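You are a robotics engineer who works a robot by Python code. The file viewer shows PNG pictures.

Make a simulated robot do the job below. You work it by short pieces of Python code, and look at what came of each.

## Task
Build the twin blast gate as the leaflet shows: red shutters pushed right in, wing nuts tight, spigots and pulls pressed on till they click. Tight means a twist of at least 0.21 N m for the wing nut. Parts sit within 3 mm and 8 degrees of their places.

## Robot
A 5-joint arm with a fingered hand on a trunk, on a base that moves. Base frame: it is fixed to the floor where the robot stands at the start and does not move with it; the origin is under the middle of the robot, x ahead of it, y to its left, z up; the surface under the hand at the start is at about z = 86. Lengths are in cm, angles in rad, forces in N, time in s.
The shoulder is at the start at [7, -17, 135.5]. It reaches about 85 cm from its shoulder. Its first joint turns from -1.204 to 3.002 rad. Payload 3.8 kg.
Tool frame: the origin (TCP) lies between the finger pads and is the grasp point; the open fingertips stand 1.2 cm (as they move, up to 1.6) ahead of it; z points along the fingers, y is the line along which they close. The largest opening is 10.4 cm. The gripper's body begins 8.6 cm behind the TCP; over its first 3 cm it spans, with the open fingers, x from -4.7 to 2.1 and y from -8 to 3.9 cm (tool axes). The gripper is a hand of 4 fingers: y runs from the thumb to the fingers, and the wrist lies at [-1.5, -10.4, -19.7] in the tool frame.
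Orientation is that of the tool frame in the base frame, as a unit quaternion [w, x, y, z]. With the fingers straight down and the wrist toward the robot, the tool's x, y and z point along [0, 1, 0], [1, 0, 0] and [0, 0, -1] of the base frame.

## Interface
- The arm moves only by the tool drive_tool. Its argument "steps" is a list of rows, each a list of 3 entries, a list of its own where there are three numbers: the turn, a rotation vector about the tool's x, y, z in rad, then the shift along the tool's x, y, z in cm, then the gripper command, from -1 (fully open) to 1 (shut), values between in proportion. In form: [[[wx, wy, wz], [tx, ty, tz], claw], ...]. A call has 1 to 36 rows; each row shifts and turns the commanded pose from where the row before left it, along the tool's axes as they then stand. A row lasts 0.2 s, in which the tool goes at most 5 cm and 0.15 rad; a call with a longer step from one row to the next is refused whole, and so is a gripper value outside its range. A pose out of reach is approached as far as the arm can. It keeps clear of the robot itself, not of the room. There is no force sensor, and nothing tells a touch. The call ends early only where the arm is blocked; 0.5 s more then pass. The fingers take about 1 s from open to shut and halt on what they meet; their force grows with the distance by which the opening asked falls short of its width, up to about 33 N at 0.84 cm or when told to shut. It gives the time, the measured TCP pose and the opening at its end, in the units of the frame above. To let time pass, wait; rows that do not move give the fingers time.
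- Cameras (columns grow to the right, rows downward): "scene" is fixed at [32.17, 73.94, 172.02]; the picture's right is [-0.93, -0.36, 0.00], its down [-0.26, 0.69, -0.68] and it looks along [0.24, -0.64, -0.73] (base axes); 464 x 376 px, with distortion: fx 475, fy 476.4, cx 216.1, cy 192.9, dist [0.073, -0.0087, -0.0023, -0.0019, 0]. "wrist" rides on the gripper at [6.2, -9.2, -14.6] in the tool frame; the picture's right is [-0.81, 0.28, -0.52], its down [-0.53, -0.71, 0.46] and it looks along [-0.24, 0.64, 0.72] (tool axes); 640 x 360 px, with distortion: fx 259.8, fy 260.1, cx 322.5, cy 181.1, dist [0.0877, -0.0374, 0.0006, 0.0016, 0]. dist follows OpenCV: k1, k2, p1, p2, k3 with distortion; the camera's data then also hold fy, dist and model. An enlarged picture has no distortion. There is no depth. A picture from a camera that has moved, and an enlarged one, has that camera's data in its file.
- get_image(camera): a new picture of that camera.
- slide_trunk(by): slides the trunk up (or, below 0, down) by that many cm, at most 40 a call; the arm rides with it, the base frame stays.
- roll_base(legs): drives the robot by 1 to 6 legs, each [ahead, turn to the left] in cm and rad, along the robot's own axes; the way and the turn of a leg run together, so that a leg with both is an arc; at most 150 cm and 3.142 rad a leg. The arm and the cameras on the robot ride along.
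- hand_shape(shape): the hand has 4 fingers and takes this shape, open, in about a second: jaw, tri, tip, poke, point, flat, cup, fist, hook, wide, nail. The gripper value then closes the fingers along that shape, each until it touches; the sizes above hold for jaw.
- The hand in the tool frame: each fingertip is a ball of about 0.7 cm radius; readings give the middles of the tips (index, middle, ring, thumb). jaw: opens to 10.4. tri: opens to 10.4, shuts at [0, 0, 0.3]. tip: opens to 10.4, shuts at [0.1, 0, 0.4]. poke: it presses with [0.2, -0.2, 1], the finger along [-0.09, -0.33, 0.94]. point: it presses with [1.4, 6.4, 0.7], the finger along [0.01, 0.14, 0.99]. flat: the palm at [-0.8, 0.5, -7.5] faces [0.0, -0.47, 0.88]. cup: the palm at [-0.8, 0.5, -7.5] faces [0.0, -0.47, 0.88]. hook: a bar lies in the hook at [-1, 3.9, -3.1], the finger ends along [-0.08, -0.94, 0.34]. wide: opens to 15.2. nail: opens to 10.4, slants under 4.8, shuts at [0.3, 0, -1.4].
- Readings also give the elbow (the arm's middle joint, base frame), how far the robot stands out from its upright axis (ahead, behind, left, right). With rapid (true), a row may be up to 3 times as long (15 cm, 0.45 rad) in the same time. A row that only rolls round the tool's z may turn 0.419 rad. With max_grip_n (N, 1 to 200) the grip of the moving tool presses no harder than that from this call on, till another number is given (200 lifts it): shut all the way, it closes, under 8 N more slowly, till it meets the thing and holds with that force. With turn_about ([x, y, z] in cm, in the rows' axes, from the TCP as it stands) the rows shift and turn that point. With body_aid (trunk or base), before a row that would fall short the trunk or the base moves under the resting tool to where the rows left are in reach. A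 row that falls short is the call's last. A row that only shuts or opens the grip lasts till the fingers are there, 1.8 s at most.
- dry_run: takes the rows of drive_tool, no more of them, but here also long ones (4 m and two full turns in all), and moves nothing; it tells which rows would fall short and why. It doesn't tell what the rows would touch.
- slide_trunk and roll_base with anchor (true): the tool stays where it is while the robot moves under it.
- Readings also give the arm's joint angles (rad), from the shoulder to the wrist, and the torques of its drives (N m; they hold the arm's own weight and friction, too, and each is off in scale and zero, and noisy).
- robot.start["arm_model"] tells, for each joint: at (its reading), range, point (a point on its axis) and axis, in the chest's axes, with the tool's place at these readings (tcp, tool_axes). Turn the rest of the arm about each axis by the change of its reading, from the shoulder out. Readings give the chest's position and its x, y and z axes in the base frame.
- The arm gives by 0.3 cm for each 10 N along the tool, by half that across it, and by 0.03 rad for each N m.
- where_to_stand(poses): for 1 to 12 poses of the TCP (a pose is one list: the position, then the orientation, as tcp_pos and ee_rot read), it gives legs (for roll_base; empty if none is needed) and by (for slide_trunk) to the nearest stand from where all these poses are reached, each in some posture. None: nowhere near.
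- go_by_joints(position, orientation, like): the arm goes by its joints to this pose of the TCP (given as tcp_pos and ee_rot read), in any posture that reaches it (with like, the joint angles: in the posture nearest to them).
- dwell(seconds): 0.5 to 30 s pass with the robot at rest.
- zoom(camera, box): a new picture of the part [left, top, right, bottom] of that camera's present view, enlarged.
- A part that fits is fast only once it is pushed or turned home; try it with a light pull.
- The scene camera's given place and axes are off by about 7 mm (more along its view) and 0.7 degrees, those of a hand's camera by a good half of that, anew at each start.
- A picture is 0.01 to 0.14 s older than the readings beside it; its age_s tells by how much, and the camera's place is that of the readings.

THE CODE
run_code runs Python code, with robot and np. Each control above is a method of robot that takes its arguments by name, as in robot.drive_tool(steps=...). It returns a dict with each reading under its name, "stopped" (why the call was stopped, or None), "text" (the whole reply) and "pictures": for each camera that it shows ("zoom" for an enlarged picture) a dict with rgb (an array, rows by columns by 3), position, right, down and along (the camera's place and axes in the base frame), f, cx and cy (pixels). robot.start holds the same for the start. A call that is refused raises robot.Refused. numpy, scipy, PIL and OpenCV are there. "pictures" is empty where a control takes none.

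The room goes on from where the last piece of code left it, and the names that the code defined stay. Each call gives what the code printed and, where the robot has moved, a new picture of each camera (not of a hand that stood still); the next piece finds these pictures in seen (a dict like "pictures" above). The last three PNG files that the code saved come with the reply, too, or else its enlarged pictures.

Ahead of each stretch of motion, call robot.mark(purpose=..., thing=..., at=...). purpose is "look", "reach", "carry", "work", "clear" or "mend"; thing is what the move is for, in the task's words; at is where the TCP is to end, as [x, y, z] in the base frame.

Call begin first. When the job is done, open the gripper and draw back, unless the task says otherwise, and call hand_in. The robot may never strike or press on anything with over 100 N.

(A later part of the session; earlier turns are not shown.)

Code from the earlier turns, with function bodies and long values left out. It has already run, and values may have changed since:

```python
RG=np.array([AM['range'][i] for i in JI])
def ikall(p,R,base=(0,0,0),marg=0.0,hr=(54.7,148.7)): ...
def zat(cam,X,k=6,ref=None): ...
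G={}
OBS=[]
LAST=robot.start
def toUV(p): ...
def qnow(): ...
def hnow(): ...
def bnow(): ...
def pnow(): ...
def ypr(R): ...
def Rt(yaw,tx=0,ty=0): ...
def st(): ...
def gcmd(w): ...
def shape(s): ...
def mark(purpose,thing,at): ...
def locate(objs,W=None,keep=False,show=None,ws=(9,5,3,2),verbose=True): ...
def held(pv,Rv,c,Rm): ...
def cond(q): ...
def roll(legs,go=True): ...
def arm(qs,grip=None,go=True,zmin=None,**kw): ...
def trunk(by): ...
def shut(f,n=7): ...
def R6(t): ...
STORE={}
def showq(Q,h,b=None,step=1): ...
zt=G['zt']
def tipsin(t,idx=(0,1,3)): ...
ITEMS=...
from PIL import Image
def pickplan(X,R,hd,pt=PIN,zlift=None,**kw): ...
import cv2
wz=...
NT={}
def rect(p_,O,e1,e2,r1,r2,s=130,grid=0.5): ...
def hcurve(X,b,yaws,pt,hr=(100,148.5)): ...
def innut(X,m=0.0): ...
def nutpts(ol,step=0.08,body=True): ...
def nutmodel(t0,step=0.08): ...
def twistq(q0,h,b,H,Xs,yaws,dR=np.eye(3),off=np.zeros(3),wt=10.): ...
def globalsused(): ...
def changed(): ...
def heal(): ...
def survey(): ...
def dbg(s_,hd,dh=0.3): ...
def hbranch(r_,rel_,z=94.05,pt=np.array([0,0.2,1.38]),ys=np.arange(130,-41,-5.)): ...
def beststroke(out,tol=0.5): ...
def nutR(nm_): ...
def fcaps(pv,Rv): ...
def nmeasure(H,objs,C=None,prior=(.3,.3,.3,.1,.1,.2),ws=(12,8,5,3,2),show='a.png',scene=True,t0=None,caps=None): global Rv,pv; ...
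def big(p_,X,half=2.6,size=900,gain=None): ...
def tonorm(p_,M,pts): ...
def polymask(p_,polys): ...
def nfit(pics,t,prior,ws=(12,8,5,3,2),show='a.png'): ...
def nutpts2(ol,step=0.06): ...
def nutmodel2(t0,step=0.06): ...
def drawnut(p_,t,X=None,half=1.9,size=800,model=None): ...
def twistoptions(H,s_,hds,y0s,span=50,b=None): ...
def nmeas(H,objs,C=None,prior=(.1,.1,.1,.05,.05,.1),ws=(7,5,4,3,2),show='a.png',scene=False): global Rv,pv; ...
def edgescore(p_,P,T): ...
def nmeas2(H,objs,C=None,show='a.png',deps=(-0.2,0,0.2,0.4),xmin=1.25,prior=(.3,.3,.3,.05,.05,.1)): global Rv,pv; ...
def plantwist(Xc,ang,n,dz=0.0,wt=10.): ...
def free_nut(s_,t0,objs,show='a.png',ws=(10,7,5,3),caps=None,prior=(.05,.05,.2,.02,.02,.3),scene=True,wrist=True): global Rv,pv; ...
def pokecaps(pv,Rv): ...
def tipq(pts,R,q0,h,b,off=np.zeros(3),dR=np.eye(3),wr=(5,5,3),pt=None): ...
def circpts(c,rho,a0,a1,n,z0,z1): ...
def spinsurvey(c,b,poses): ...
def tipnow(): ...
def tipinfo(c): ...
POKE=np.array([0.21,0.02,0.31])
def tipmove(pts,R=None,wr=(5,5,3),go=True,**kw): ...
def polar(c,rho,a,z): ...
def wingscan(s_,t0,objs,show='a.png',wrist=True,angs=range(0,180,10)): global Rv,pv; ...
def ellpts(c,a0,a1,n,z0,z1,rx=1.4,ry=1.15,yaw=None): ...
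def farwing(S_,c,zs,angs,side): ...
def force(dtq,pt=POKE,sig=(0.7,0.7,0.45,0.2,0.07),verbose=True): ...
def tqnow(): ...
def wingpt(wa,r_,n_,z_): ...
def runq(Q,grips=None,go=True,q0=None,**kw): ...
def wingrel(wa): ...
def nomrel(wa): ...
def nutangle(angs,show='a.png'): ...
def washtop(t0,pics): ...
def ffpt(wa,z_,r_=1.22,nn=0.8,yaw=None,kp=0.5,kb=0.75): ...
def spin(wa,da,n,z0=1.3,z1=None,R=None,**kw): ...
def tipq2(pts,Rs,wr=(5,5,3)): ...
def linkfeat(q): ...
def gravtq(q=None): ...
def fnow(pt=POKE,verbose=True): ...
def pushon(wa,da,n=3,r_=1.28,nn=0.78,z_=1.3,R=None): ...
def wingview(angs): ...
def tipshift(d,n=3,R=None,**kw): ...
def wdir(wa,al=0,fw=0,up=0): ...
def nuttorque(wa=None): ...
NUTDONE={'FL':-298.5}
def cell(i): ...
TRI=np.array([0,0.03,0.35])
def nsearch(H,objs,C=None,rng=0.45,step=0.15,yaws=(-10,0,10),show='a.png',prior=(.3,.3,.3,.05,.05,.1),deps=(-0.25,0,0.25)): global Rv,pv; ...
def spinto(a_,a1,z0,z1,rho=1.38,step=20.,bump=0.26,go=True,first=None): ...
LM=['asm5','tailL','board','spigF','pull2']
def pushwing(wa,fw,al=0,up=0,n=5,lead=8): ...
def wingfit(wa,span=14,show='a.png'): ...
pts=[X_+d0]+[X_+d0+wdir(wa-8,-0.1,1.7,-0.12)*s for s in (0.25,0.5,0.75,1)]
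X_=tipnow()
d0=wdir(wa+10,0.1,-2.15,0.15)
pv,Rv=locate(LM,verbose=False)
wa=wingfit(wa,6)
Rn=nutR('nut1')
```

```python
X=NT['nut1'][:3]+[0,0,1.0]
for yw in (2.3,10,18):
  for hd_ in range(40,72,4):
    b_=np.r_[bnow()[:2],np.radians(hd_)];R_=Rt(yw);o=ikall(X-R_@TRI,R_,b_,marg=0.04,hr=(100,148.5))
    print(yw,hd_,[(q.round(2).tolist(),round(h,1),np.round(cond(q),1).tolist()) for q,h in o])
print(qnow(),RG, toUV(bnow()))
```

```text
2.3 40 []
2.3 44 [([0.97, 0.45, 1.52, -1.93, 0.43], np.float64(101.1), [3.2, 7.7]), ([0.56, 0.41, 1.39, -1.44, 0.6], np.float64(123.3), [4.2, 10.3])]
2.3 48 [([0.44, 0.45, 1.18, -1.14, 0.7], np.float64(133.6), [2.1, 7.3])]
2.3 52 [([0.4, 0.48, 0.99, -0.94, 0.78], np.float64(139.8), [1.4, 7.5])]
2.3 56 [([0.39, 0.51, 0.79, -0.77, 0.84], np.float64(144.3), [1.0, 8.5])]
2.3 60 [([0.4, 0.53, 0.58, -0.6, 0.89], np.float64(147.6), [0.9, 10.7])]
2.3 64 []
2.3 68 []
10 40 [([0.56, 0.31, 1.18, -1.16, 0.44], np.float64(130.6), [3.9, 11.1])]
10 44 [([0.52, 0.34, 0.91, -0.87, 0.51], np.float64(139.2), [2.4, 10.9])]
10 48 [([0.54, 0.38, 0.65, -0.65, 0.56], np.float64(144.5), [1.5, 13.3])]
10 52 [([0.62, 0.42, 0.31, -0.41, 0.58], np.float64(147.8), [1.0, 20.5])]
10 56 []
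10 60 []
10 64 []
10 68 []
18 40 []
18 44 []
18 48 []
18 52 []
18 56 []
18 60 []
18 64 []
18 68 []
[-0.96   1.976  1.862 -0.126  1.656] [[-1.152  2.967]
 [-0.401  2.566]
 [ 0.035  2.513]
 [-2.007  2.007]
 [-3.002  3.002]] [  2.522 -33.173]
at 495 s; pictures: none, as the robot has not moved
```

```python
for k,(c_,r_,top) in ITEMS.items(): print(k,toUV(np.array(c_)).round(1))
for k,v in NT.items(): print(k,toUV(v[:2]).round(1))
print(G.keys())
im=robot.start['pictures']['scene']['rgb'];Image.fromarray(np.clip(im*1.5,0,255).astype('uint8')).resize((1392,1128),Image.BICUBIC).save('a.png')
im=robot.start['pictures']['wrist']['rgb'];Image.fromarray(np.clip(im*1.3,0,255).astype('uint8')).resize((1600,900),Image.BICUBIC).save('b.png')
print(OBS if len(str(OBS))<3000 else len(OBS))
```

```text
5', 'st79_0', 'st79_1', 'st79_2', 'st79_3', 'st79_4', 'st79_5', 'st80_0', 'st80_1', 'st80_2', 'st80_3', 'st80_4', 'st80_5', 'st81_0', 'st81_1', 'st81_2', 'st81_3', 'st81_4', 'st81_5', 'st82_0', 'st82_1', 'st82_2', 'st82_3', 'st82_4', 'st82_5', 'st83_0', 'st83_1', 'st83_2', 'st83_3', 'st83_4', 'st83_5', 'st84_0', 'st84_1', 'st84_2', 'st84_3', 'st84_4', 'st84_5', 'st85_0', 'st85_1', 'st85_2', 'st85_3', 'st85_4', 'st85_5', 'st86_0', 'st86_1', 'st86_2', 'st86_3', 'st86_4', 'st86_5', 'st87_0', 'st87_1', 'st87_2', 'st87_3', 'st87_4', 'st87_5', 'st88_0', 'st88_1', 'st88_2', 'st88_3', 'st88_4', 'st88_5', 'st89_0', 'st89_1', 'st89_2', 'st89_3', 'st89_4', 'st89_5', 'st90_0', 'st90_1', 'st90_2', 'st90_3', 'st90_4', 'st90_5', 'st91_0', 'st91_1', 'st91_2', 'st91_3', 'st91_4', 'st91_5', 'st92_0', 'st92_1', 'st92_2', 'st92_3', 'st92_4', 'st92_5', 'st93_0', 'st93_1', 'st93_2', 'st93_3', 'st93_4', 'st93_5', 'st94_0', 'st94_1', 'st94_2', 'st94_3', 'st94_4', 'st94_5', 'st95_0', 'st95_1', 'st95_2', 'st95_3',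 'st95_4', 'st95_5', 'st96_0', 'st96_1', 'st96_2', 'st96_3', 'st96_4', 'st96_5', 'st97_0', 'st97_1', 'st97_2', 'st97_3', 'st97_4', 'st97_5', 'st98_0', 'st98_1', 'st98_2', 'st98_3', 'st98_4', 'st98_5', 'st99_0', 'st99_1', 'st99_2', 'st99_3', 'st99_4', 'st99_5', 'st100_0', 'st100_1', 'st100_2', 'st100_3', 'st100_4', 'st100_5', 'st101_0', 'st101_1', 'st101_2', 'st101_3', 'st101_4', 'st101_5', 'st102_0', 'st102_1', 'st102_2', 'st102_3', 'st102_4', 'st102_5', 'st103_0', 'st103_1', 'st103_2', 'st103_3', 'st103_4', 'st103_5', 'st104_0', 'st104_1', 'st104_2', 'st104_3', 'st104_4', 'st104_5', 'st105_0', 'st105_1', 'st105_2', 'st105_3', 'st105_4', 'st105_5', 'st106_0', 'st106_1', 'st106_2', 'st106_3', 'st106_4', 'st106_5', 'st107_0', 'st107_1', 'st107_2', 'st107_3', 'st107_4', 'st107_5', 'st108_0', 'st108_1', 'st108_2', 'st108_3', 'st108_4', 'st108_5', 'st109_0', 'st109_1', 'st109_2', 'st109_3', 'st109_4', 'st109_5', 'st110_0', 'st110_1', 'st110_2', 'st110_3', 'st110_4', 'st110_5', 'st111_0', 'st111_1', 'st111_2', 'st111_3', 'st111_4', 'st111_5', 'st112_0', 'st112_1', 'st112_2', 'st112_3', 'st112_4', 'st112_5', 'st113_0', 'st113_1', 'st113_2', 'st113_3', 'st113_4', 'st113_5', 'st114_0', 'st114_1', 'st114_2', 'st114_3', 'st114_4', 'st114_5', 'st115_0', 'st115_1', 'st115_2', 'st115_3', 'st115_4', 'st115_5', 'st116_0', 'st116_1', 'st116_2', 'st116_3', 'st116_4', 'st116_5', 'st117_0', 'st117_1', 'st117_2', 'st117_3', 'st117_4', 'st117_5', 'st118_0', 'st118_1', 'st118_2', 'st118_3', 'st118_4', 'st118_5', 'st119_0', 'st119_1', 'st119_2', 'st119_3', 'st119_4', 'st119_5', 'st120_0', 'st120_1', 'st120_2', 'st120_3', 'st120_4', 'st120_5', 'st121_0', 'st121_1', 'st121_2', 'st121_3', 'st121_4', 'st121_5', 'st122_0', 'st122_1', 'st122_2', 'st122_3', 'st122_4', 'st122_5', 'st123_0', 'st123_1',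 'st123_2', 'st123_3', 'st123_4', 'st123_5', 'st124_0', 'st124_1', 'st124_2', 'st124_3', 'st124_4', 'st124_5', 'st125_0', 'st125_1', 'st125_2', 'st125_3', 'st125_4', 'st125_5', 'st126_0', 'st126_1', 'st126_2', 'st126_3', 'st126_4', 'st126_5', 'st127_0', 'st127_1', 'st127_2', 'st127_3', 'st127_4', 'st127_5', 'st128_0', 'st128_1', 'st128_2', 'st128_3', 'st128_4', 'st128_5', 'st129_0', 'st129_1', 'st129_2', 'st129_3', 'st129_4', 'st129_5', 'st130_0', 'st130_1', 'st130_2', 'st130_3', 'st130_4', 'st130_5', 'st131_0', 'st131_1', 'st131_2', 'st131_3', 'st131_4', 'st131_5', 'st132_0', 'st132_1', 'st132_2', 'st132_3', 'st132_4', 'st132_5', 'st133_0', 'st133_1', 'st133_2', 'st133_3', 'st133_4', 'st133_5', 'st134_0', 'st134_1', 'st134_2', 'st134_3', 'st134_4', 'st134_5', 'st135_0', 'st135_1', 'st135_2', 'st135_3', 'st135_4', 'st135_5', 'st136_0', 'st136_1', 'st136_2', 'st136_3', 'st136_4', 'st136_5', 'st137_0', 'st137_1', 'st137_2', 'st137_3', 'st137_4', 'st137_5', 'st138_0', 'st138_1', 'st138_2', 'st138_3', 'st138_4', 'st138_5', 'st139_0', 'st139_1', 'st139_2', 'st139_3', 'st139_4', 'st139_5', 'st140_0', 'st140_1', 'st140_2', 'st140_3', 'st140_4', 'st140_5', 'st141_0', 'st141_1', 'st141_2', 'st141_3', 'st141_4', 'st141_5', 'st142_0', 'st142_1', 'st142_2', 'st142_3', 'st142_4', 'st142_5', 'st143_0', 'st143_1', 'st143_2', 'st143_3', 'st143_4', 'st143_5', 'st144_0', 'st144_1', 'st144_2', 'st144_3', 'st144_4', 'st144_5', 'st145_0', 'st145_1', 'st145_2', 'st145_3', 'st145_4', 'st145_5', 'st146_0', 'st146_1', 'st146_2', 'st146_3', 'st146_4', 'st146_5', 'st147_0', 'st147_1', 'st147_2', 'st147_3', 'st147_4', 'st147_5', 'st148_0', 'st148_1', 'st148_2', 'st148_3', 'st148_4', 'st148_5', 'st149_0', 'st149_1', 'st149_2', 'st149_3', 'st149_4', 'st149_5', 'st150_0', 'st150_1', 'st150_2', 'st150_3',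 'st150_4', 'st150_5', 'st151_0', 'st151_1', 'st151_2', 'st151_3', 'st151_4', 'st151_5', 'st152_0', 'st152_1', 'st152_2', 'st152_3', 'st152_4', 'st152_5', 'st153_0', 'st153_1', 'st153_2', 'st153_3', 'st153_4', 'st153_5', 'st154_0', 'st154_1', 'st154_2', 'st154_3', 'st154_4', 'st154_5', 'st155_0', 'st155_1', 'st155_2', 'st155_3', 'st155_4', 'st155_5', 'st156_0', 'st156_1', 'st156_2', 'st156_3', 'st156_4', 'st156_5', 'st157_0', 'st157_1', 'st157_2', 'st157_3', 'st157_4', 'st157_5', 'st158_0', 'st158_1', 'st158_2', 'st158_3', 'st158_4', 'st158_5', 'st159_0', 'st159_1', 'st159_2', 'st159_3', 'st159_4', 'st159_5', 'st160_0', 'st160_1', 'st160_2', 'st160_3', 'st160_4', 'st160_5', 'st161_0', 'st161_1', 'st161_2', 'st161_3', 'st161_4', 'st161_5', 'st162_0', 'st162_1', 'st162_2', 'st162_3', 'st162_4', 'st162_5', 'st163_0', 'st163_1', 'st163_2', 'st163_3', 'st163_4', 'st163_5', 'st164_0', 'st164_1', 'st164_2', 'st164_3', 'st164_4', 'st164_5', 'st165_0', 'st165_1', 'st165_2', 'st165_3', 'st165_4', 'st165_5', 'st166_0', 'st166_1', 'st166_2', 'st166_3', 'st166_4', 'st166_5', 'st167_0', 'st167_1', 'st167_2', 'st167_3', 'st167_4', 'st167_5', 'st168_0', 'st168_1', 'st168_2', 'st168_3', 'st168_4', 'st168_5', 'st169_0', 'st169_1', 'st169_2', 'st169_3', 'st169_4', 'st169_5', 'st170_0', 'st170_1', 'st170_2', 'st170_3', 'st170_4', 'st170_5', 'st171_0', 'st171_1', 'st171_2', 'st171_3', 'st171_4', 'st171_5', 'st172_0', 'st172_1', 'st172_2', 'st172_3', 'st172_4', 'st172_5', 'st173_0', 'st173_1', 'st173_2', 'st173_3', 'st173_4', 'st173_5', 'st174_0', 'st174_1', 'st174_2', 'st174_3', 'st174_4', 'st174_5', 'st175_0', 'st175_1', 'st175_2', 'st175_3', 'st175_4', 'st175_5', 'st176_0', 'st176_1', 'st176_2', 'st176_3', 'st176_4', 'st176_5', 'st177_0', 'st177_1', 'st177_2', 'st177_3', 'st177_4', 'st177_5',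 'st178_0', 'st178_1', 'st178_2', 'st178_3', 'st178_4', 'st178_5', 'st179_0', 'st179_1', 'st179_2', 'st179_3', 'st179_4', 'st179_5', 'st180_0', 'st180_1', 'st180_2', 'st180_3', 'st180_4', 'st180_5', 'st181_0', 'st181_1', 'st181_2', 'st181_3', 'st181_4', 'st181_5', 'st182_0', 'st182_1', 'st182_2', 'st182_3', 'st182_4', 'st182_5', 'st183_0', 'st183_1', 'st183_2', 'st183_3', 'st183_4', 'st183_5', 'st184_0', 'st184_1', 'st184_2', 'st184_3', 'st184_4', 'st184_5', 'st185_0', 'st185_1', 'st185_2', 'st185_3', 'st185_4', 'st185_5', 'st186_0', 'st186_1', 'st186_2', 'st186_3', 'st186_4', 'st186_5', 'st187_0', 'st187_1', 'st187_2', 'st187_3', 'st187_4', 'st187_5', 'st188_0', 'st188_1', 'st188_2', 'st188_3', 'st188_4', 'st188_5', 'st189_0', 'st189_1', 'st189_2', 'st189_3', 'st189_4', 'st189_5', 'st190_0', 'st190_1', 'st190_2', 'st190_3', 'st190_4', 'st190_5', 'st191_0', 'st191_1', 'st191_2', 'st191_3', 'st191_4', 'st191_5', 'st192_0', 'st192_1', 'st192_2', 'st192_3', 'st192_4', 'st192_5', 'st193_0', 'st193_1', 'st193_2', 'st193_3', 'st193_4', 'st193_5', 'st194_0', 'st194_1', 'st194_2', 'st194_3', 'st194_4', 'st194_5', 'st195_0', 'st195_1', 'st195_2', 'st195_3', 'st195_4', 'st195_5', 'st196_0', 'st196_1', 'st196_2', 'st196_3', 'st196_4', 'st196_5', 'st197_0', 'st197_1', 'st197_2', 'st197_3', 'st197_4', 'st197_5', 'st198_0', 'st198_1', 'st198_2', 'st198_3', 'st198_4', 'st198_5', 'st199_0', 'st199_1', 'st199_2', 'st199_3', 'st199_4', 'st199_5', 'st200_0', 'st200_1', 'st200_2', 'st200_3', 'st200_4', 'st200_5', 'st201_0', 'st201_1', 'st201_2', 'st201_3', 'st201_4', 'st201_5'])
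67
at 495 s; pictures: a.png, b.png
```

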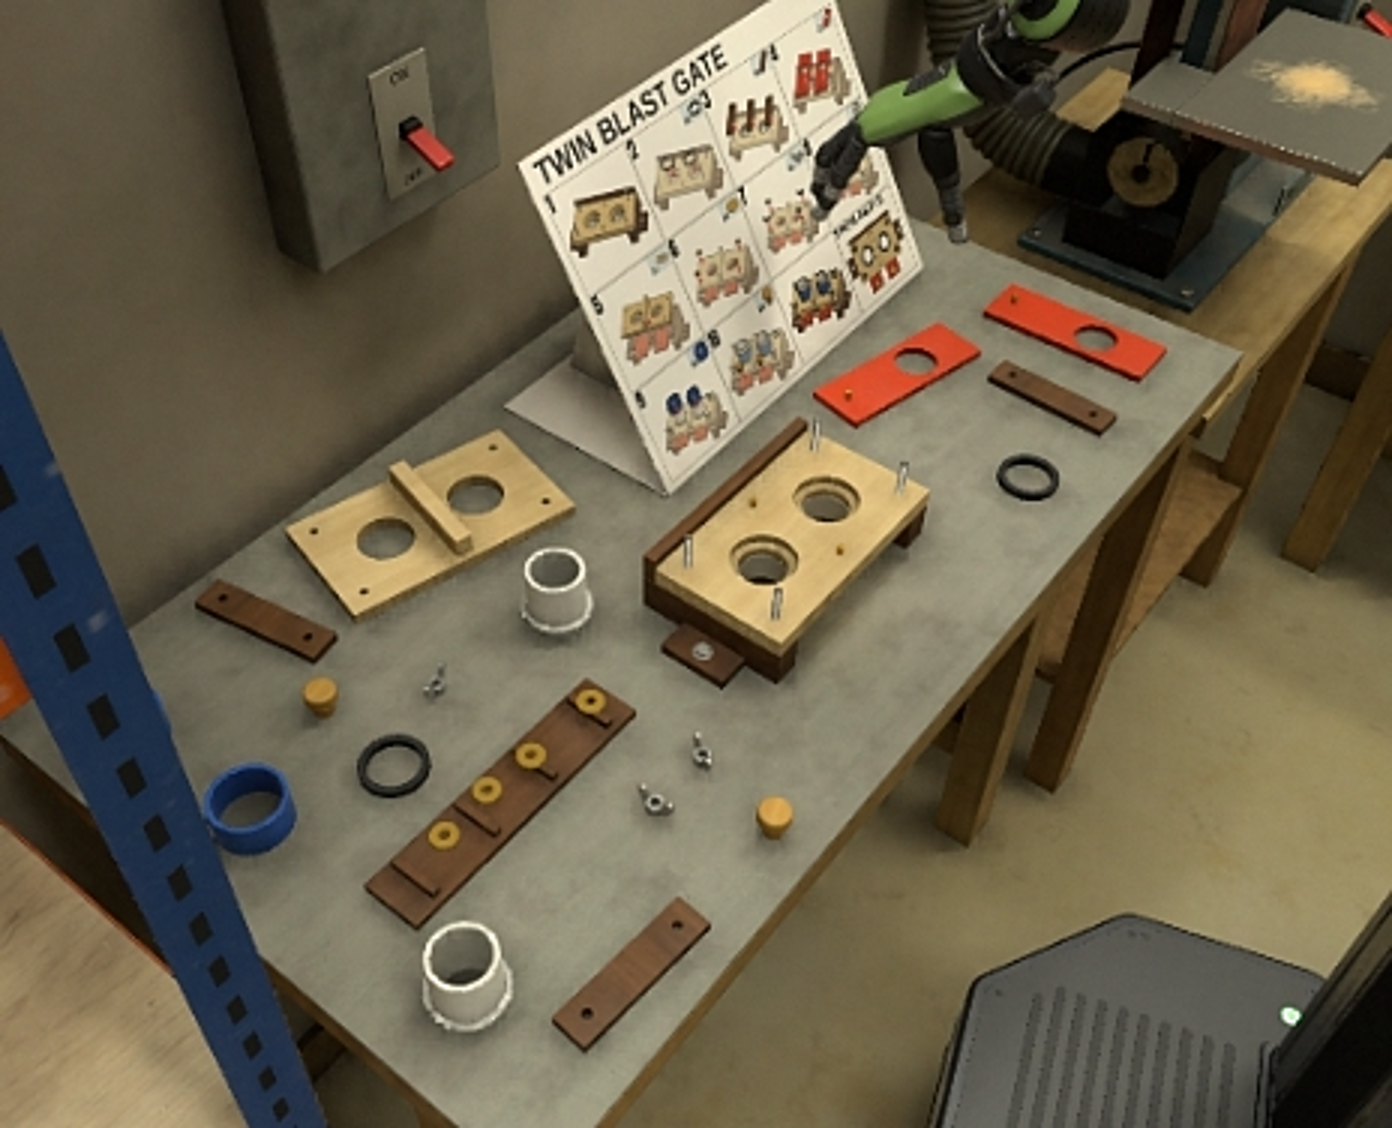

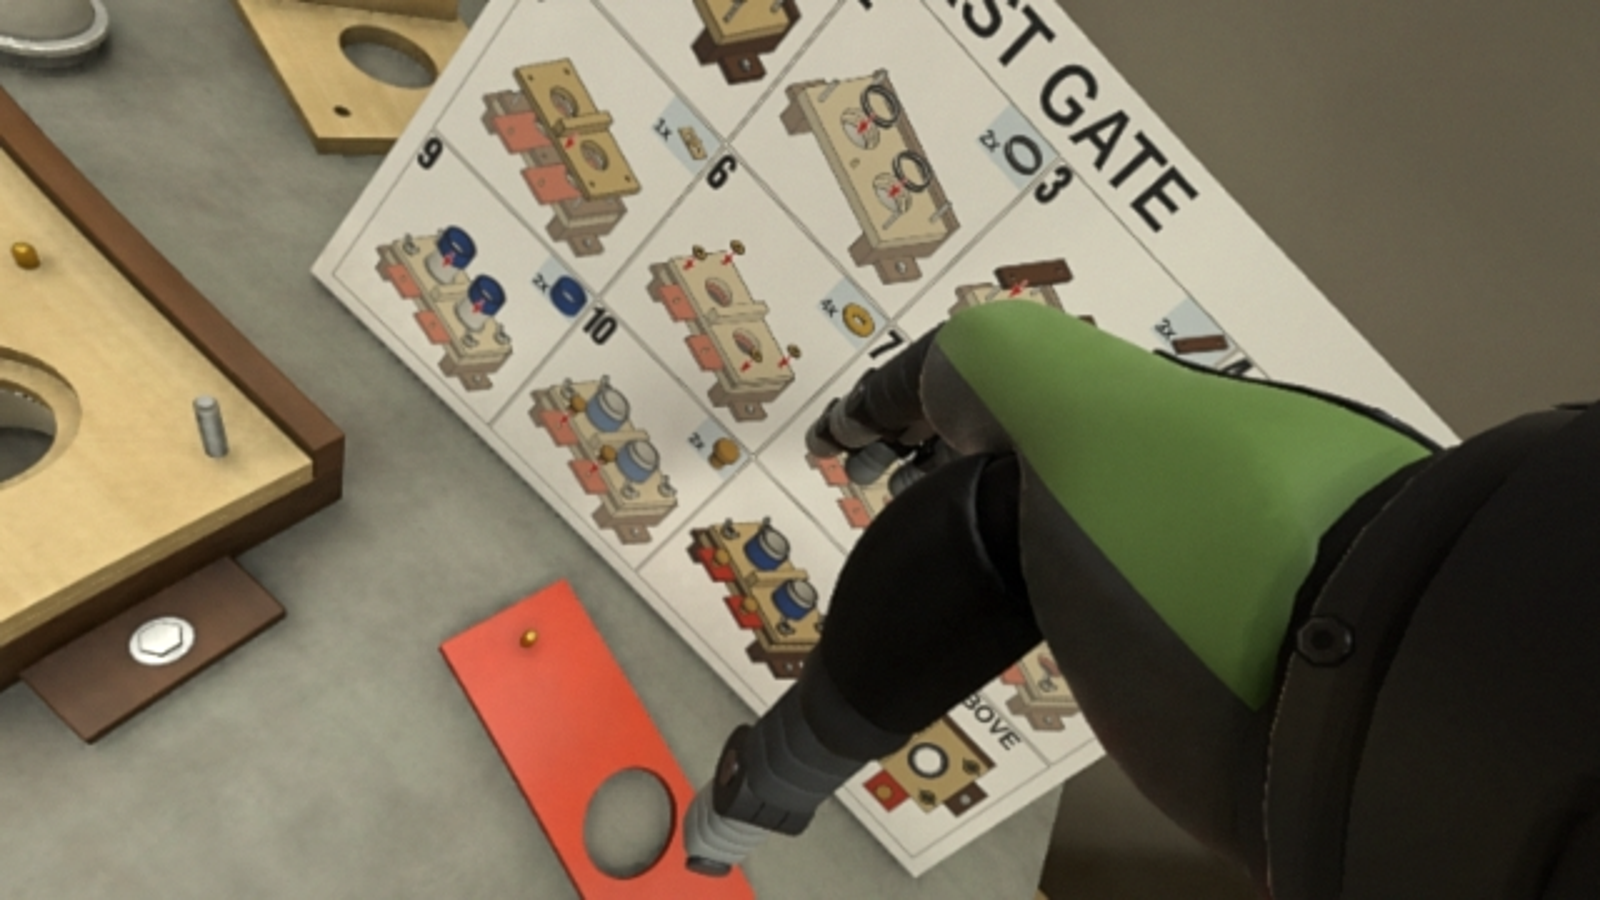

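```python
Q,h,legs,p=pickplan(NT['nut1'][:3]+[0,0,1.0],Rn,50,pt=TRI,zlift=9.5)
b_=np.r_[bnow()[:2],np.radians(50)];showq(Q,hnow()+9.5,b_,2)
```

```text
roll first q [ 0.41  0.46  1.09 -1.04  0.75] h 137.0 (now 137.5) [1.7 7.3] (np.float64(17.785639402680136), 'swbox') {'table': 11.6, 'wall': 22.9, 'leaflet': 18.7, 'asm': 12.7, 'spigB': 10.3} zend 97.2
arm first q [ 0.41  0.46  1.09 -1.04  0.75] h 137.0 (now 137.5) [1.7 7.3] (np.float64(12.616740077276859), 'swbox') {'table': 11.6, 'wall': 19.9, 'leaflet': 15.4, 'asm': 9.1, 'spigB': 6.2} zend 97.2
[27.1 19.9] z 22.5 [69.  1. -3.] [-0.91  1.91  1.88 -0.15  1.62] 21.9 lever
[28.1 21.1] z 24.0 [64. -7. -3.] [-0.79  1.73  1.89 -0.19  1.53] 21.1 lever
[29.1 22.3] z 24.6 [ 55. -16.   1.] [-0.65  1.48  1.89 -0.24  1.45] 20.2 lever
[30.3 23.5] z 23.3 [ 40. -24.   9.] [-0.49  1.18  1.85 -0.3   1.36] 19.7 lever
[31.6 24.7] z 20.4 [ 26. -25.  15.] [-0.35  0.93  1.77 -0.39  1.27] 19.1 lever
[33.  25.9] z 17.5 [ 17. -23.  17.] [-0.22  0.76  1.68 -0.51  1.18] 19.0 lever
[34.3 27.1] z 14.9 [ 11. -19.  14.] [-0.09  0.65  1.58 -0.64  1.08] 19.1 swbox
[35.6 28.2] z 12.9 [  7. -14.  11.] [ 0.05  0.57  1.46 -0.78  0.98] 18.8 swbox
[36.9 29.3] z 11.6 [ 4. -8.  6.] [ 0.2   0.51  1.32 -0.91  0.88] 18.3 swbox
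[38.1 30.4] z 11.2 [ 3. -2.  2.] [ 0.35  0.47  1.16 -1.01  0.79] 17.9 swbox
at 495 s; pictures: none, as the robot has not moved
```

```python
mark('reach','wing nut',p)
trunk(6.5)
Q,h,legs,p=pickplan(NT['nut1'][:3]+[0,0,1.0],Rn,50,pt=TRI)
roll(legs);shape('tri');arm(Q[:10],grip=gcmd(6.0));st()
W_=robot.get_image(camera='wrist')['pictures']['wrist'];Image.fromarray(np.clip(W_['rgb']*1.4,0,255).astype('uint8')).resize((1600,900),Image.BICUBIC).save('a.png')
```

```text
roll first q [ 0.42  0.46  1.08 -1.04  0.74] h 137.0 (now 143.9) [1.7 7.3] (np.float64(17.973288581107973), 'wall') {'table': 8.5, 'wall': 22.9, 'leaflet': 17.6, 'asm': 9.6, 'spigB': 7.2} zend 94.2
arm first q [ 0.42  0.46  1.08 -1.04  0.74] h 137.0 (now 143.9) [1.7 7.3] (np.float64(13.509954914944085), 'swbox') {'table': 8.5, 'wall': 19.9, 'leaflet': 14.5, 'asm': 6.0, 'spigB': 3.1} zend 94.2
t 501.6 tcp [ 63.56  11.27 101.67] ypr [ 20.955 -23.968  16.487] w 5.89 q [-0.281  0.836  1.724 -0.447  1.225] h 143.95 base [-1.23   1.1   49.961] moderr [-0.083 -0.021 -0.033] [ 0.    -0.    -0.002] tq [ 4.76 10.67  4.09  0.51  0.31]
at 502 s; pictures: scene, wrist, a.png
```

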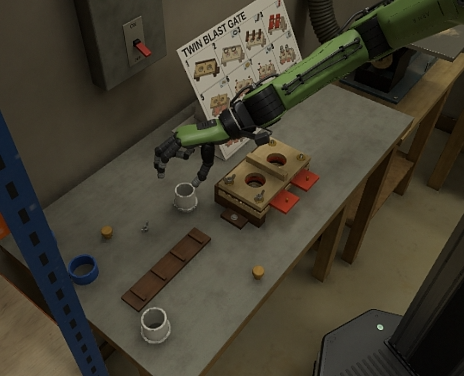

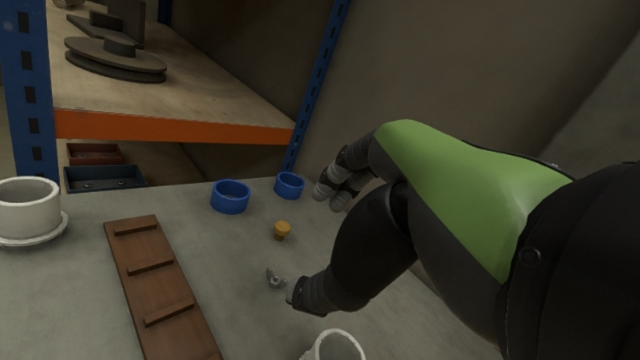

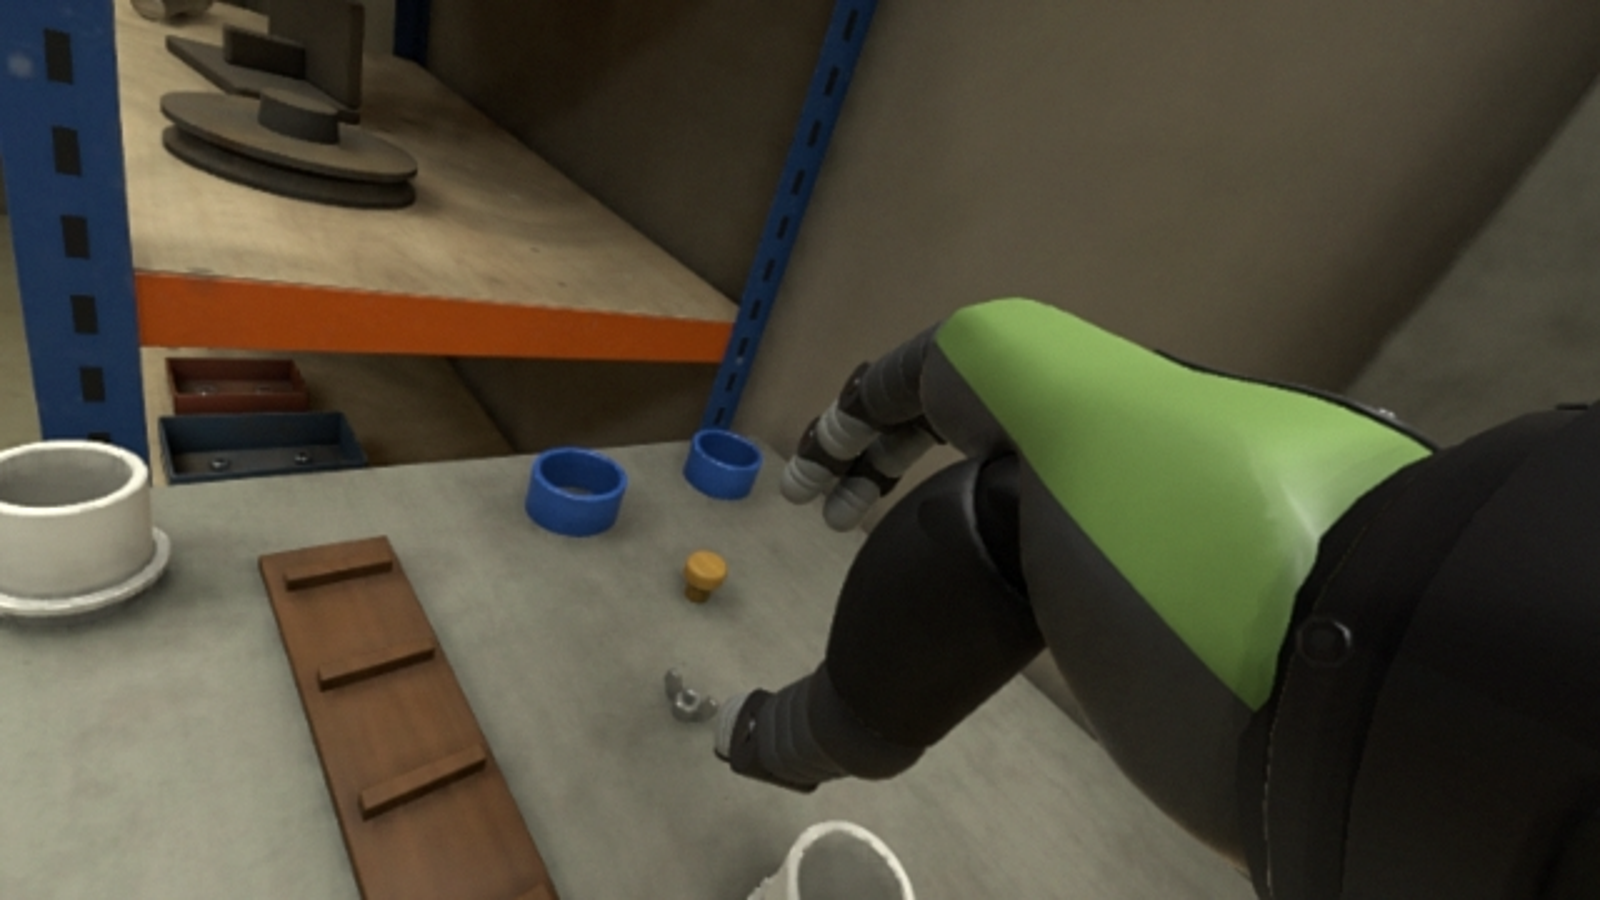

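```python
ims=[]
for box in ([55,135,165,197],[200,160,310,222],[40,60,300,206],[150,130,310,220]):
    z_=robot.zoom(camera='wrist',box=box)['pictures']['zoom']['rgb'].astype(float);z_=np.clip(255*(z_/np.percentile(z_,98))**0.7,0,255).astype('uint8');ims.append(cv2.resize(z_,(900,506)))
Image.fromarray(np.vstack([np.hstack(ims[:2]),np.hstack(ims[2:])])).save('a.png')
```

```text
at 502 s; pictures: a.png
```

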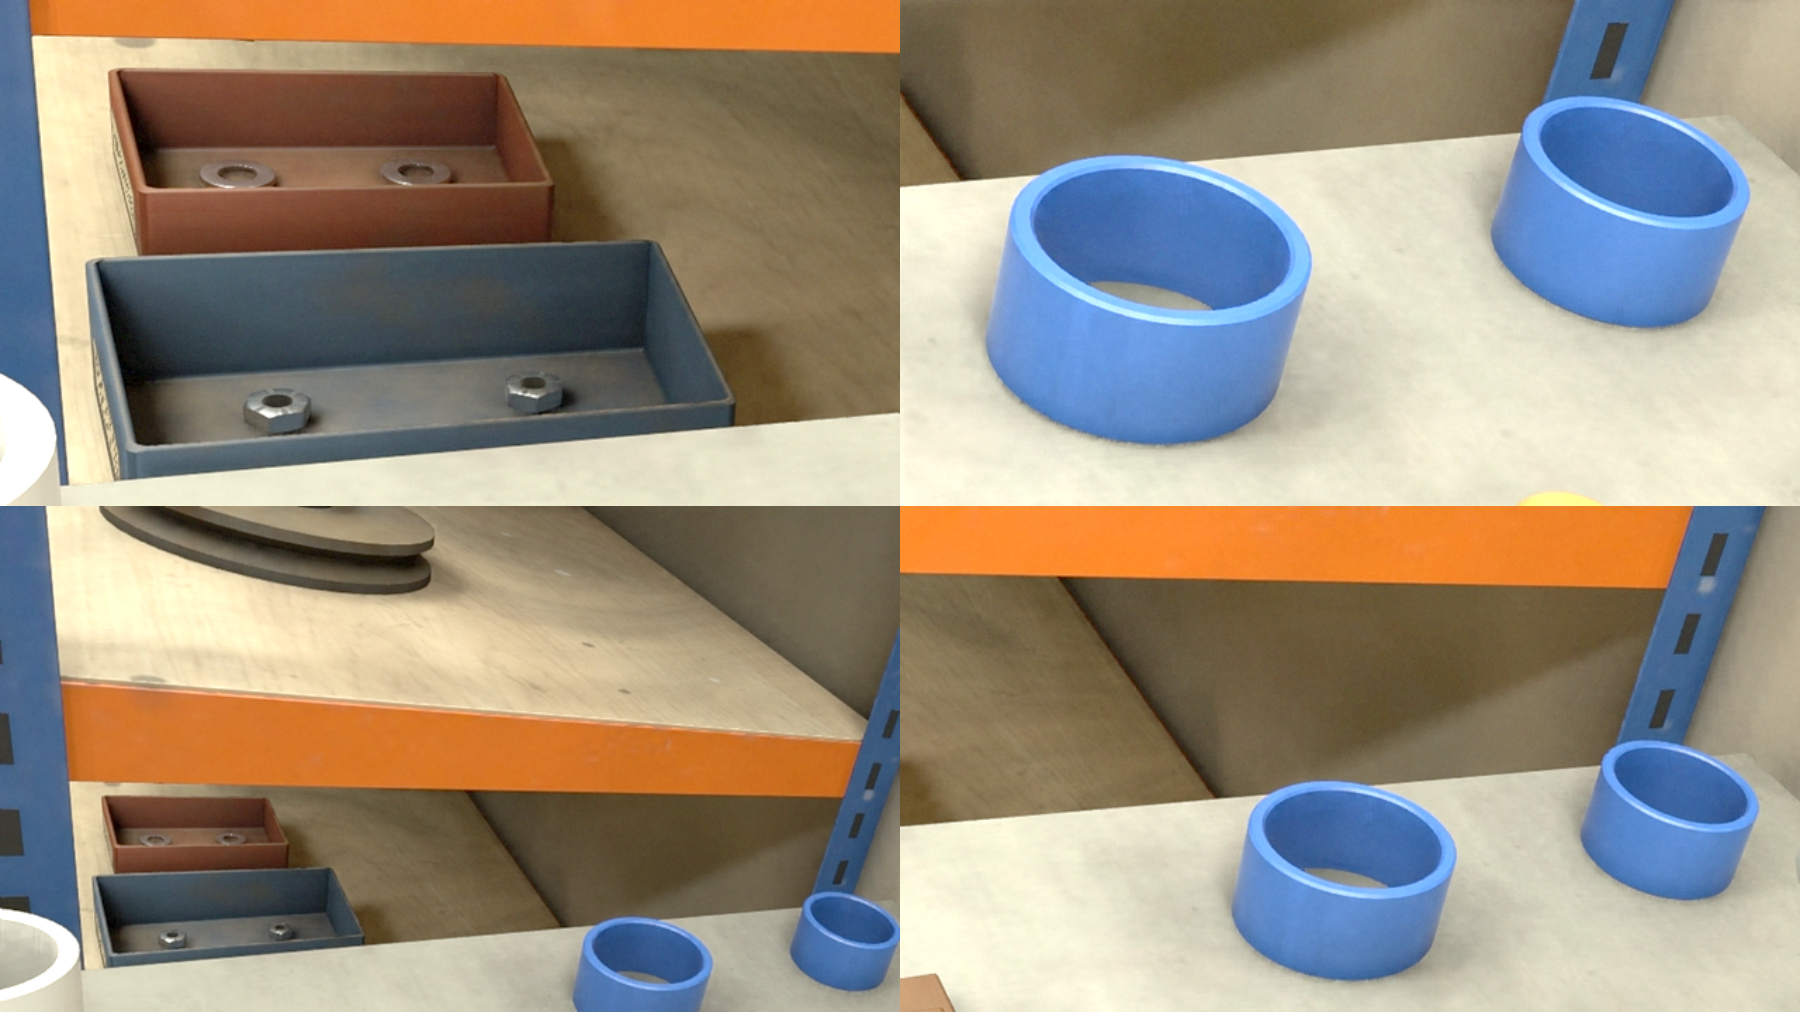

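```python
arm(Q[10:],grip=gcmd(3.0));st()
LMN=['nut1','board','spigF','spigB']
pv,Rv=locate(LMN,show='b.png');print(pv+Rv@TRI-NT['nut1'][:3],ypr(Rv));print(np.array(LAST['fingertips']))
ims=[]
for X in ([77.6,30.7,zt+1.5],[87,27,zt+1.5]):
    z_=zat('wrist',np.array(X),5)['rgb'].astype(float);z_=np.clip(255*(z_/np.percentile(z_,98))**0.7,0,255).astype('uint8');ims.append(cv2.resize(z_,(900,506)))
Image.fromarray(np.hstack(ims)).save('a.png')
```

```text
t 503.8 tcp [70.7  15.62 94.38] ypr [ 2.514 -0.162 -0.004] w 3.02 q [ 0.415  0.461  1.087 -1.038  0.738] h 143.95 base [-1.24   1.11  49.957] moderr [-0.109 -0.058  0.178] [ 0.003 -0.003 -0.001] tq [12.59  8.13  5.47  0.41  0.23]
vis [71.    15.727 94.199] [ 2.359 -0.117 -0.057] adj [ 0.241 -0.506 -1.44   0.083  0.071 -0.172] n [('nut1', 114), ('board', 62), ('spigF', 0), ('spigB', 22)] med 0.29 inl 0.96
[0.112 0.013 7.966] [ 2.359 -0.117 -0.057]
[[ 0.86  2.28  0.36]
 [-0.87  2.16  0.34]
 [-2.51 -0.73 -5.53]
 [-0.03 -2.33  0.31]]
at 504 s; pictures: scene, wrist, b.png, a.png
```

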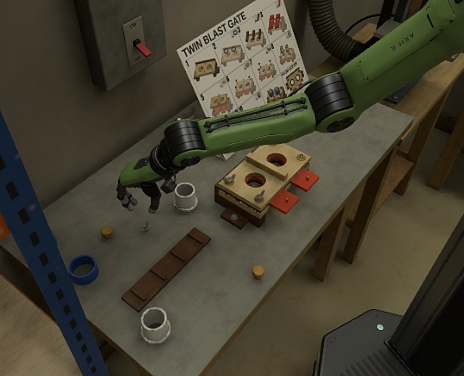

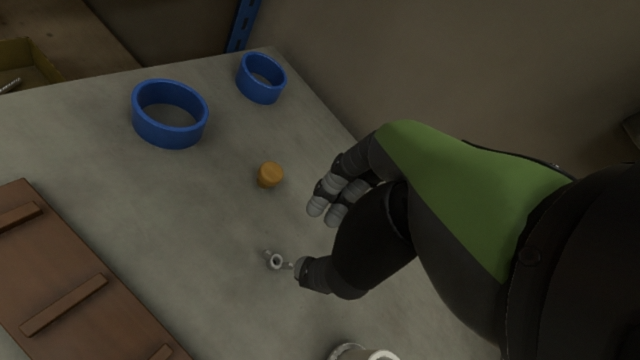

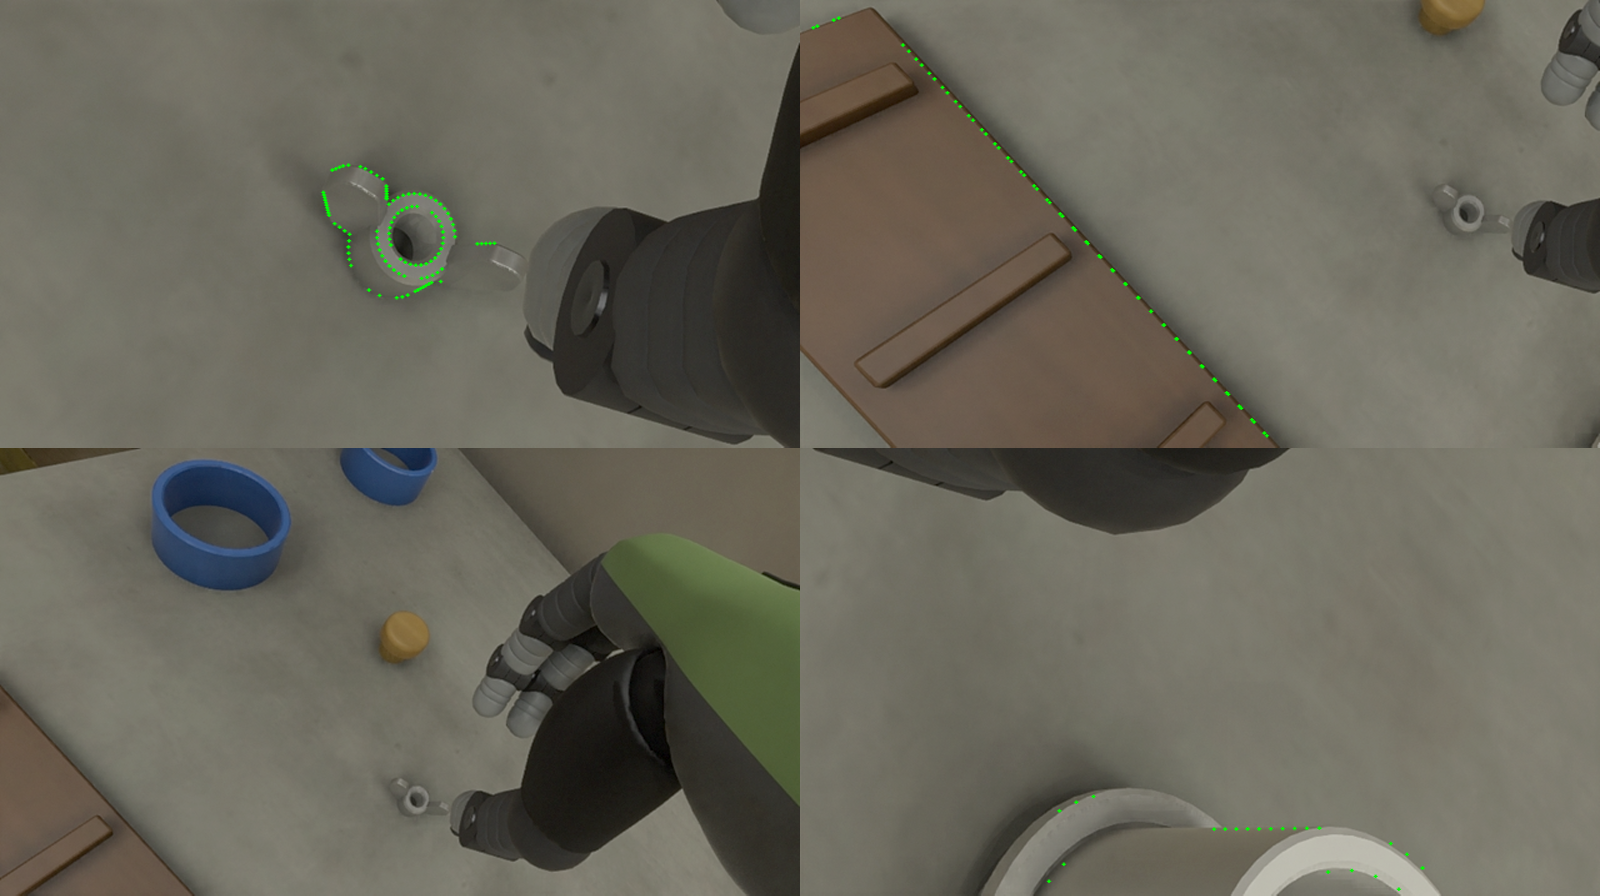

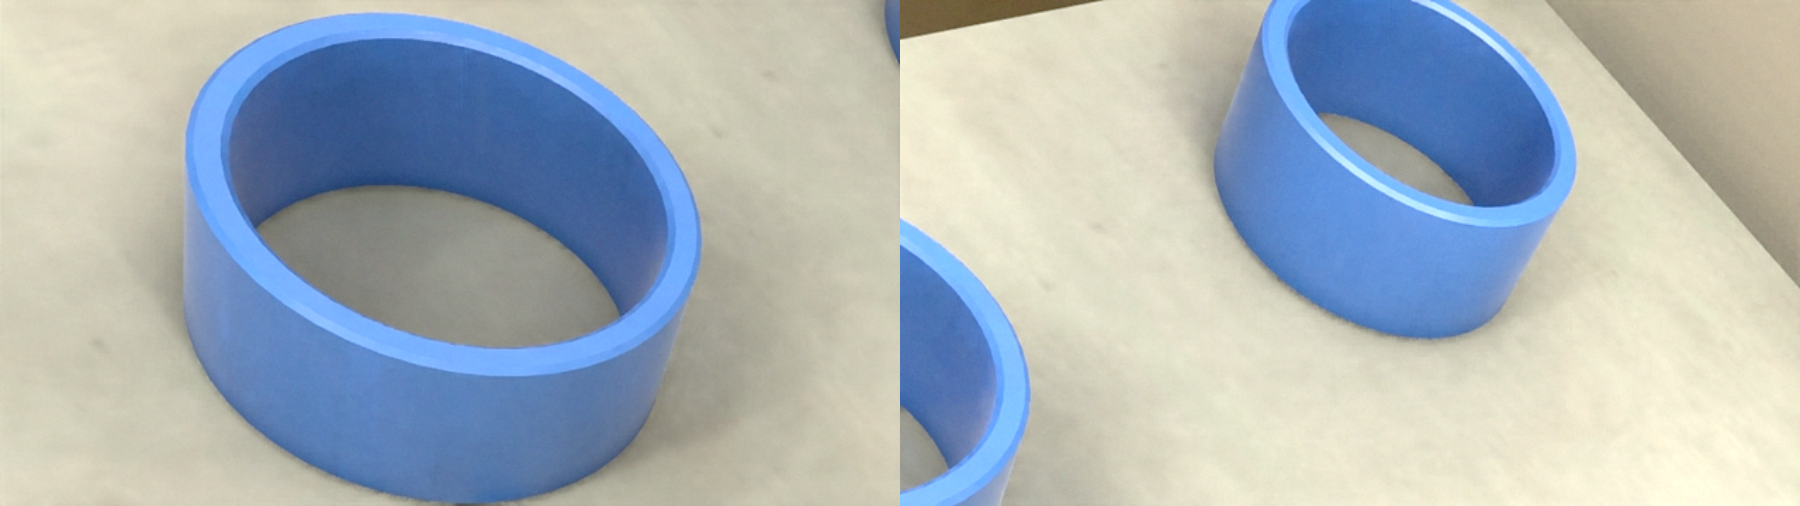

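```python
for nm_,X,k_ in (('slv1j',[77.6,30.7,zt+1.5],4),('slv2j',[88.5,27.5,zt+1.5],4),('pull1j',[77.5,20.8,zt+1.2],6)): STORE[nm_]=wz(locate.W,np.array(X),k_)
z_=robot.zoom(camera='wrist',box=[0,0,213,120])['pictures']['zoom']['rgb'].astype(float);z_=np.clip(255*(z_/np.percentile(z_,98))**0.7,0,255).astype('uint8');Image.fromarray(cv2.resize(z_,(1000,562))).save('b.png')
trunk(-(7.966-1.0));st()
pv,Rv=locate(['nut1','board','spigB'],verbose=False);print(pv+Rv@TRI-NT['nut1'][:3],ypr(Rv));T_=tipsin(NT['nut1'])
Image.fromarray(np.hstack([drawnut(wz(locate.W,NT['nut1'][:3]+[0,0,0.9],6),NT['nut1'],half=3.2),drawnut(zat('scene',NT['nut1'][:3]+[0,0,1],6),NT['nut1'],half=4,model=nutmodel)])).save('a.png')
```

```text
t 505.2 tcp [70.96 15.7  87.41] ypr [ 2.514 -0.162 -0.004] w 3.02 q [ 0.417  0.463  1.089 -1.04   0.738] h 136.92 base [-1.33   1.12  49.957] moderr [0.1   0.016 0.032] [ 0.003 -0.    -0.   ] tq [12.2   7.44  4.85  0.58  0.24]
[0.133 0.081 1.205] [ 2.527 -0.142  0.025]
tips in part frame [[-0.94, 2.38, 1.2], [0.79, 2.27, 1.22], [-0.04, -2.22, 1.24]]
at 505 s; pictures: scene, wrist, b.png, a.png
```

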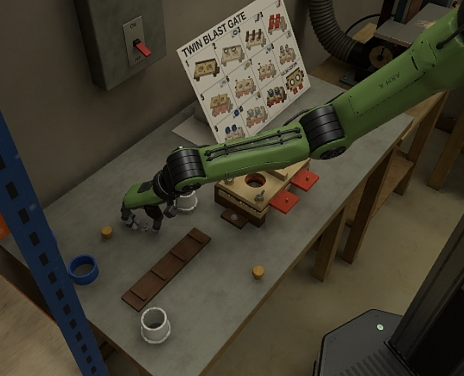

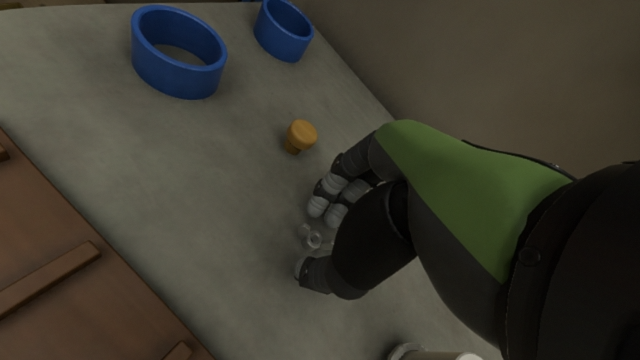

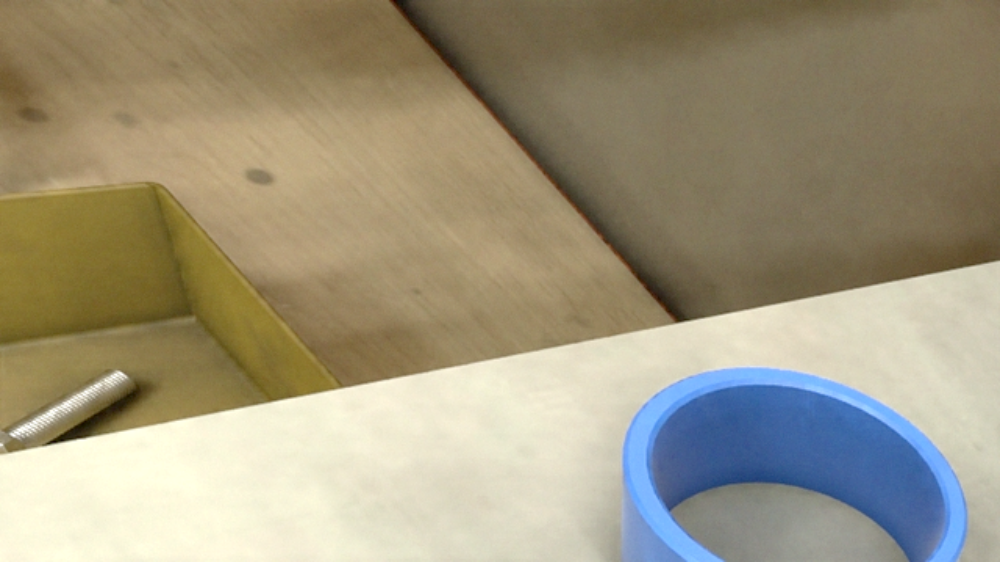

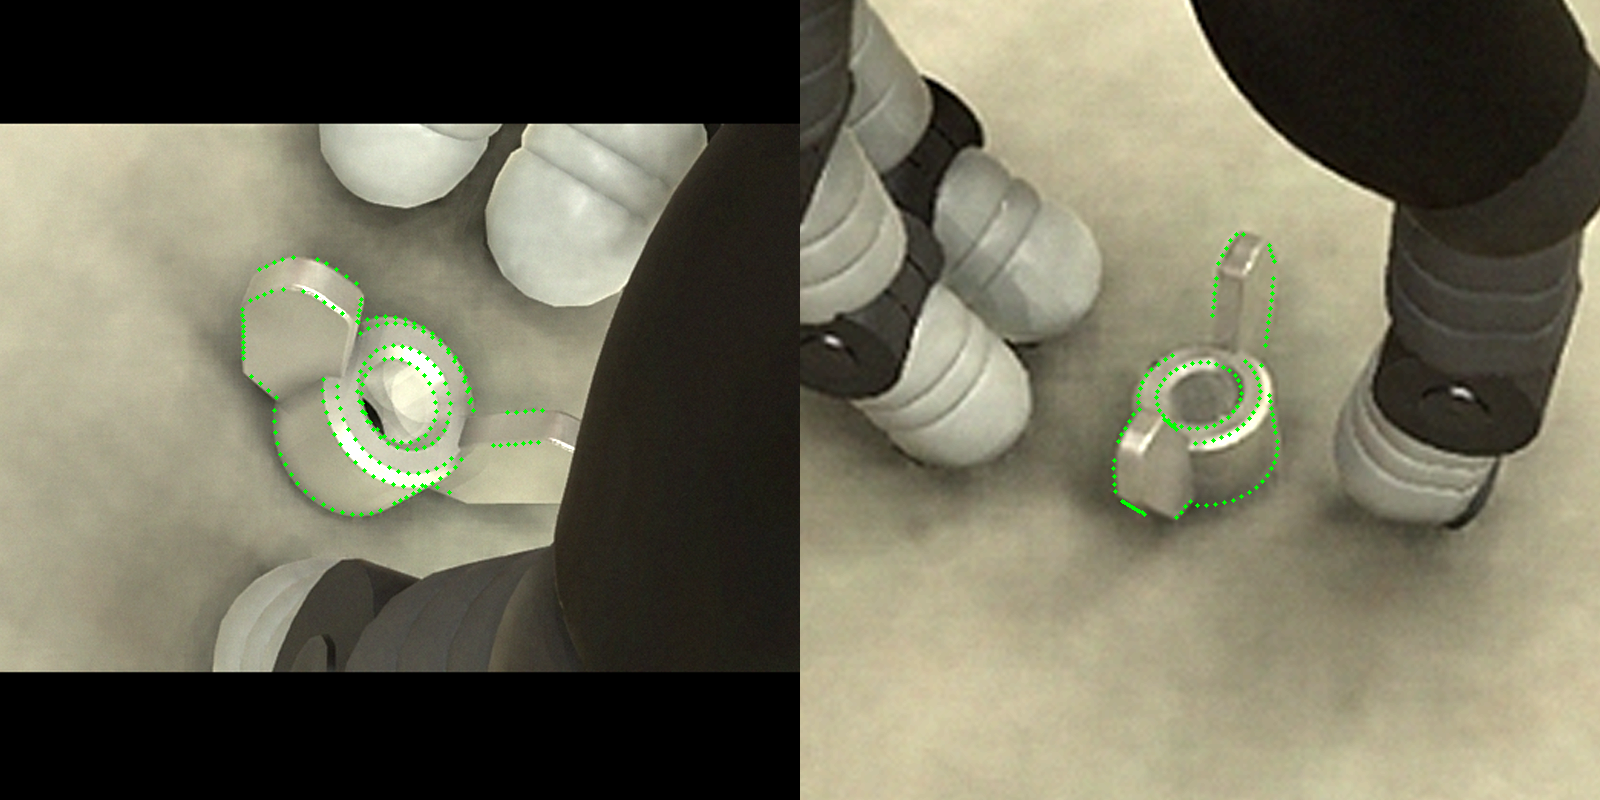

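```python
trunk(-0.2);shut(7,7);st()
t0=NT['nut1'].copy();H=held(pv+[0,0,-0.2],Rv,t0[:3],R6(t0))
t,H=nsearch(H,['board','spigB'],NT['nut1'][:3],rng=0.6)
```

```text
t 507.6 tcp [70.9  15.87 87.18] ypr [2.431 0.    0.   ] w 0.2 q [ 0.419  0.459  1.08  -1.033  0.738] h 136.9 base [-1.41   1.13  49.953] moderr [0.215 0.032 0.076] [ 0.    -0.    -0.003] tq [10.63  7.73  4.25  0.49  0.24]
coarse 0.05 0.0 0
scores [(np.float64(6.28), 0.04), (np.float64(6.27), 0.05), (np.float64(6.24), 0.07)]
tilt [-1.1  2.2] wing -87.7 rel tool -0.3 ('off', array([-0.059, -0.008, -0.059])) H [-0.038 -0.122  1.411]
tips in part frame [[-0.95, 0.84, 1.01], [0.71, 0.69, 1.09], [-0.01, -1.17, 0.99]]
at 508 s; pictures: scene, wrist, a.png
```

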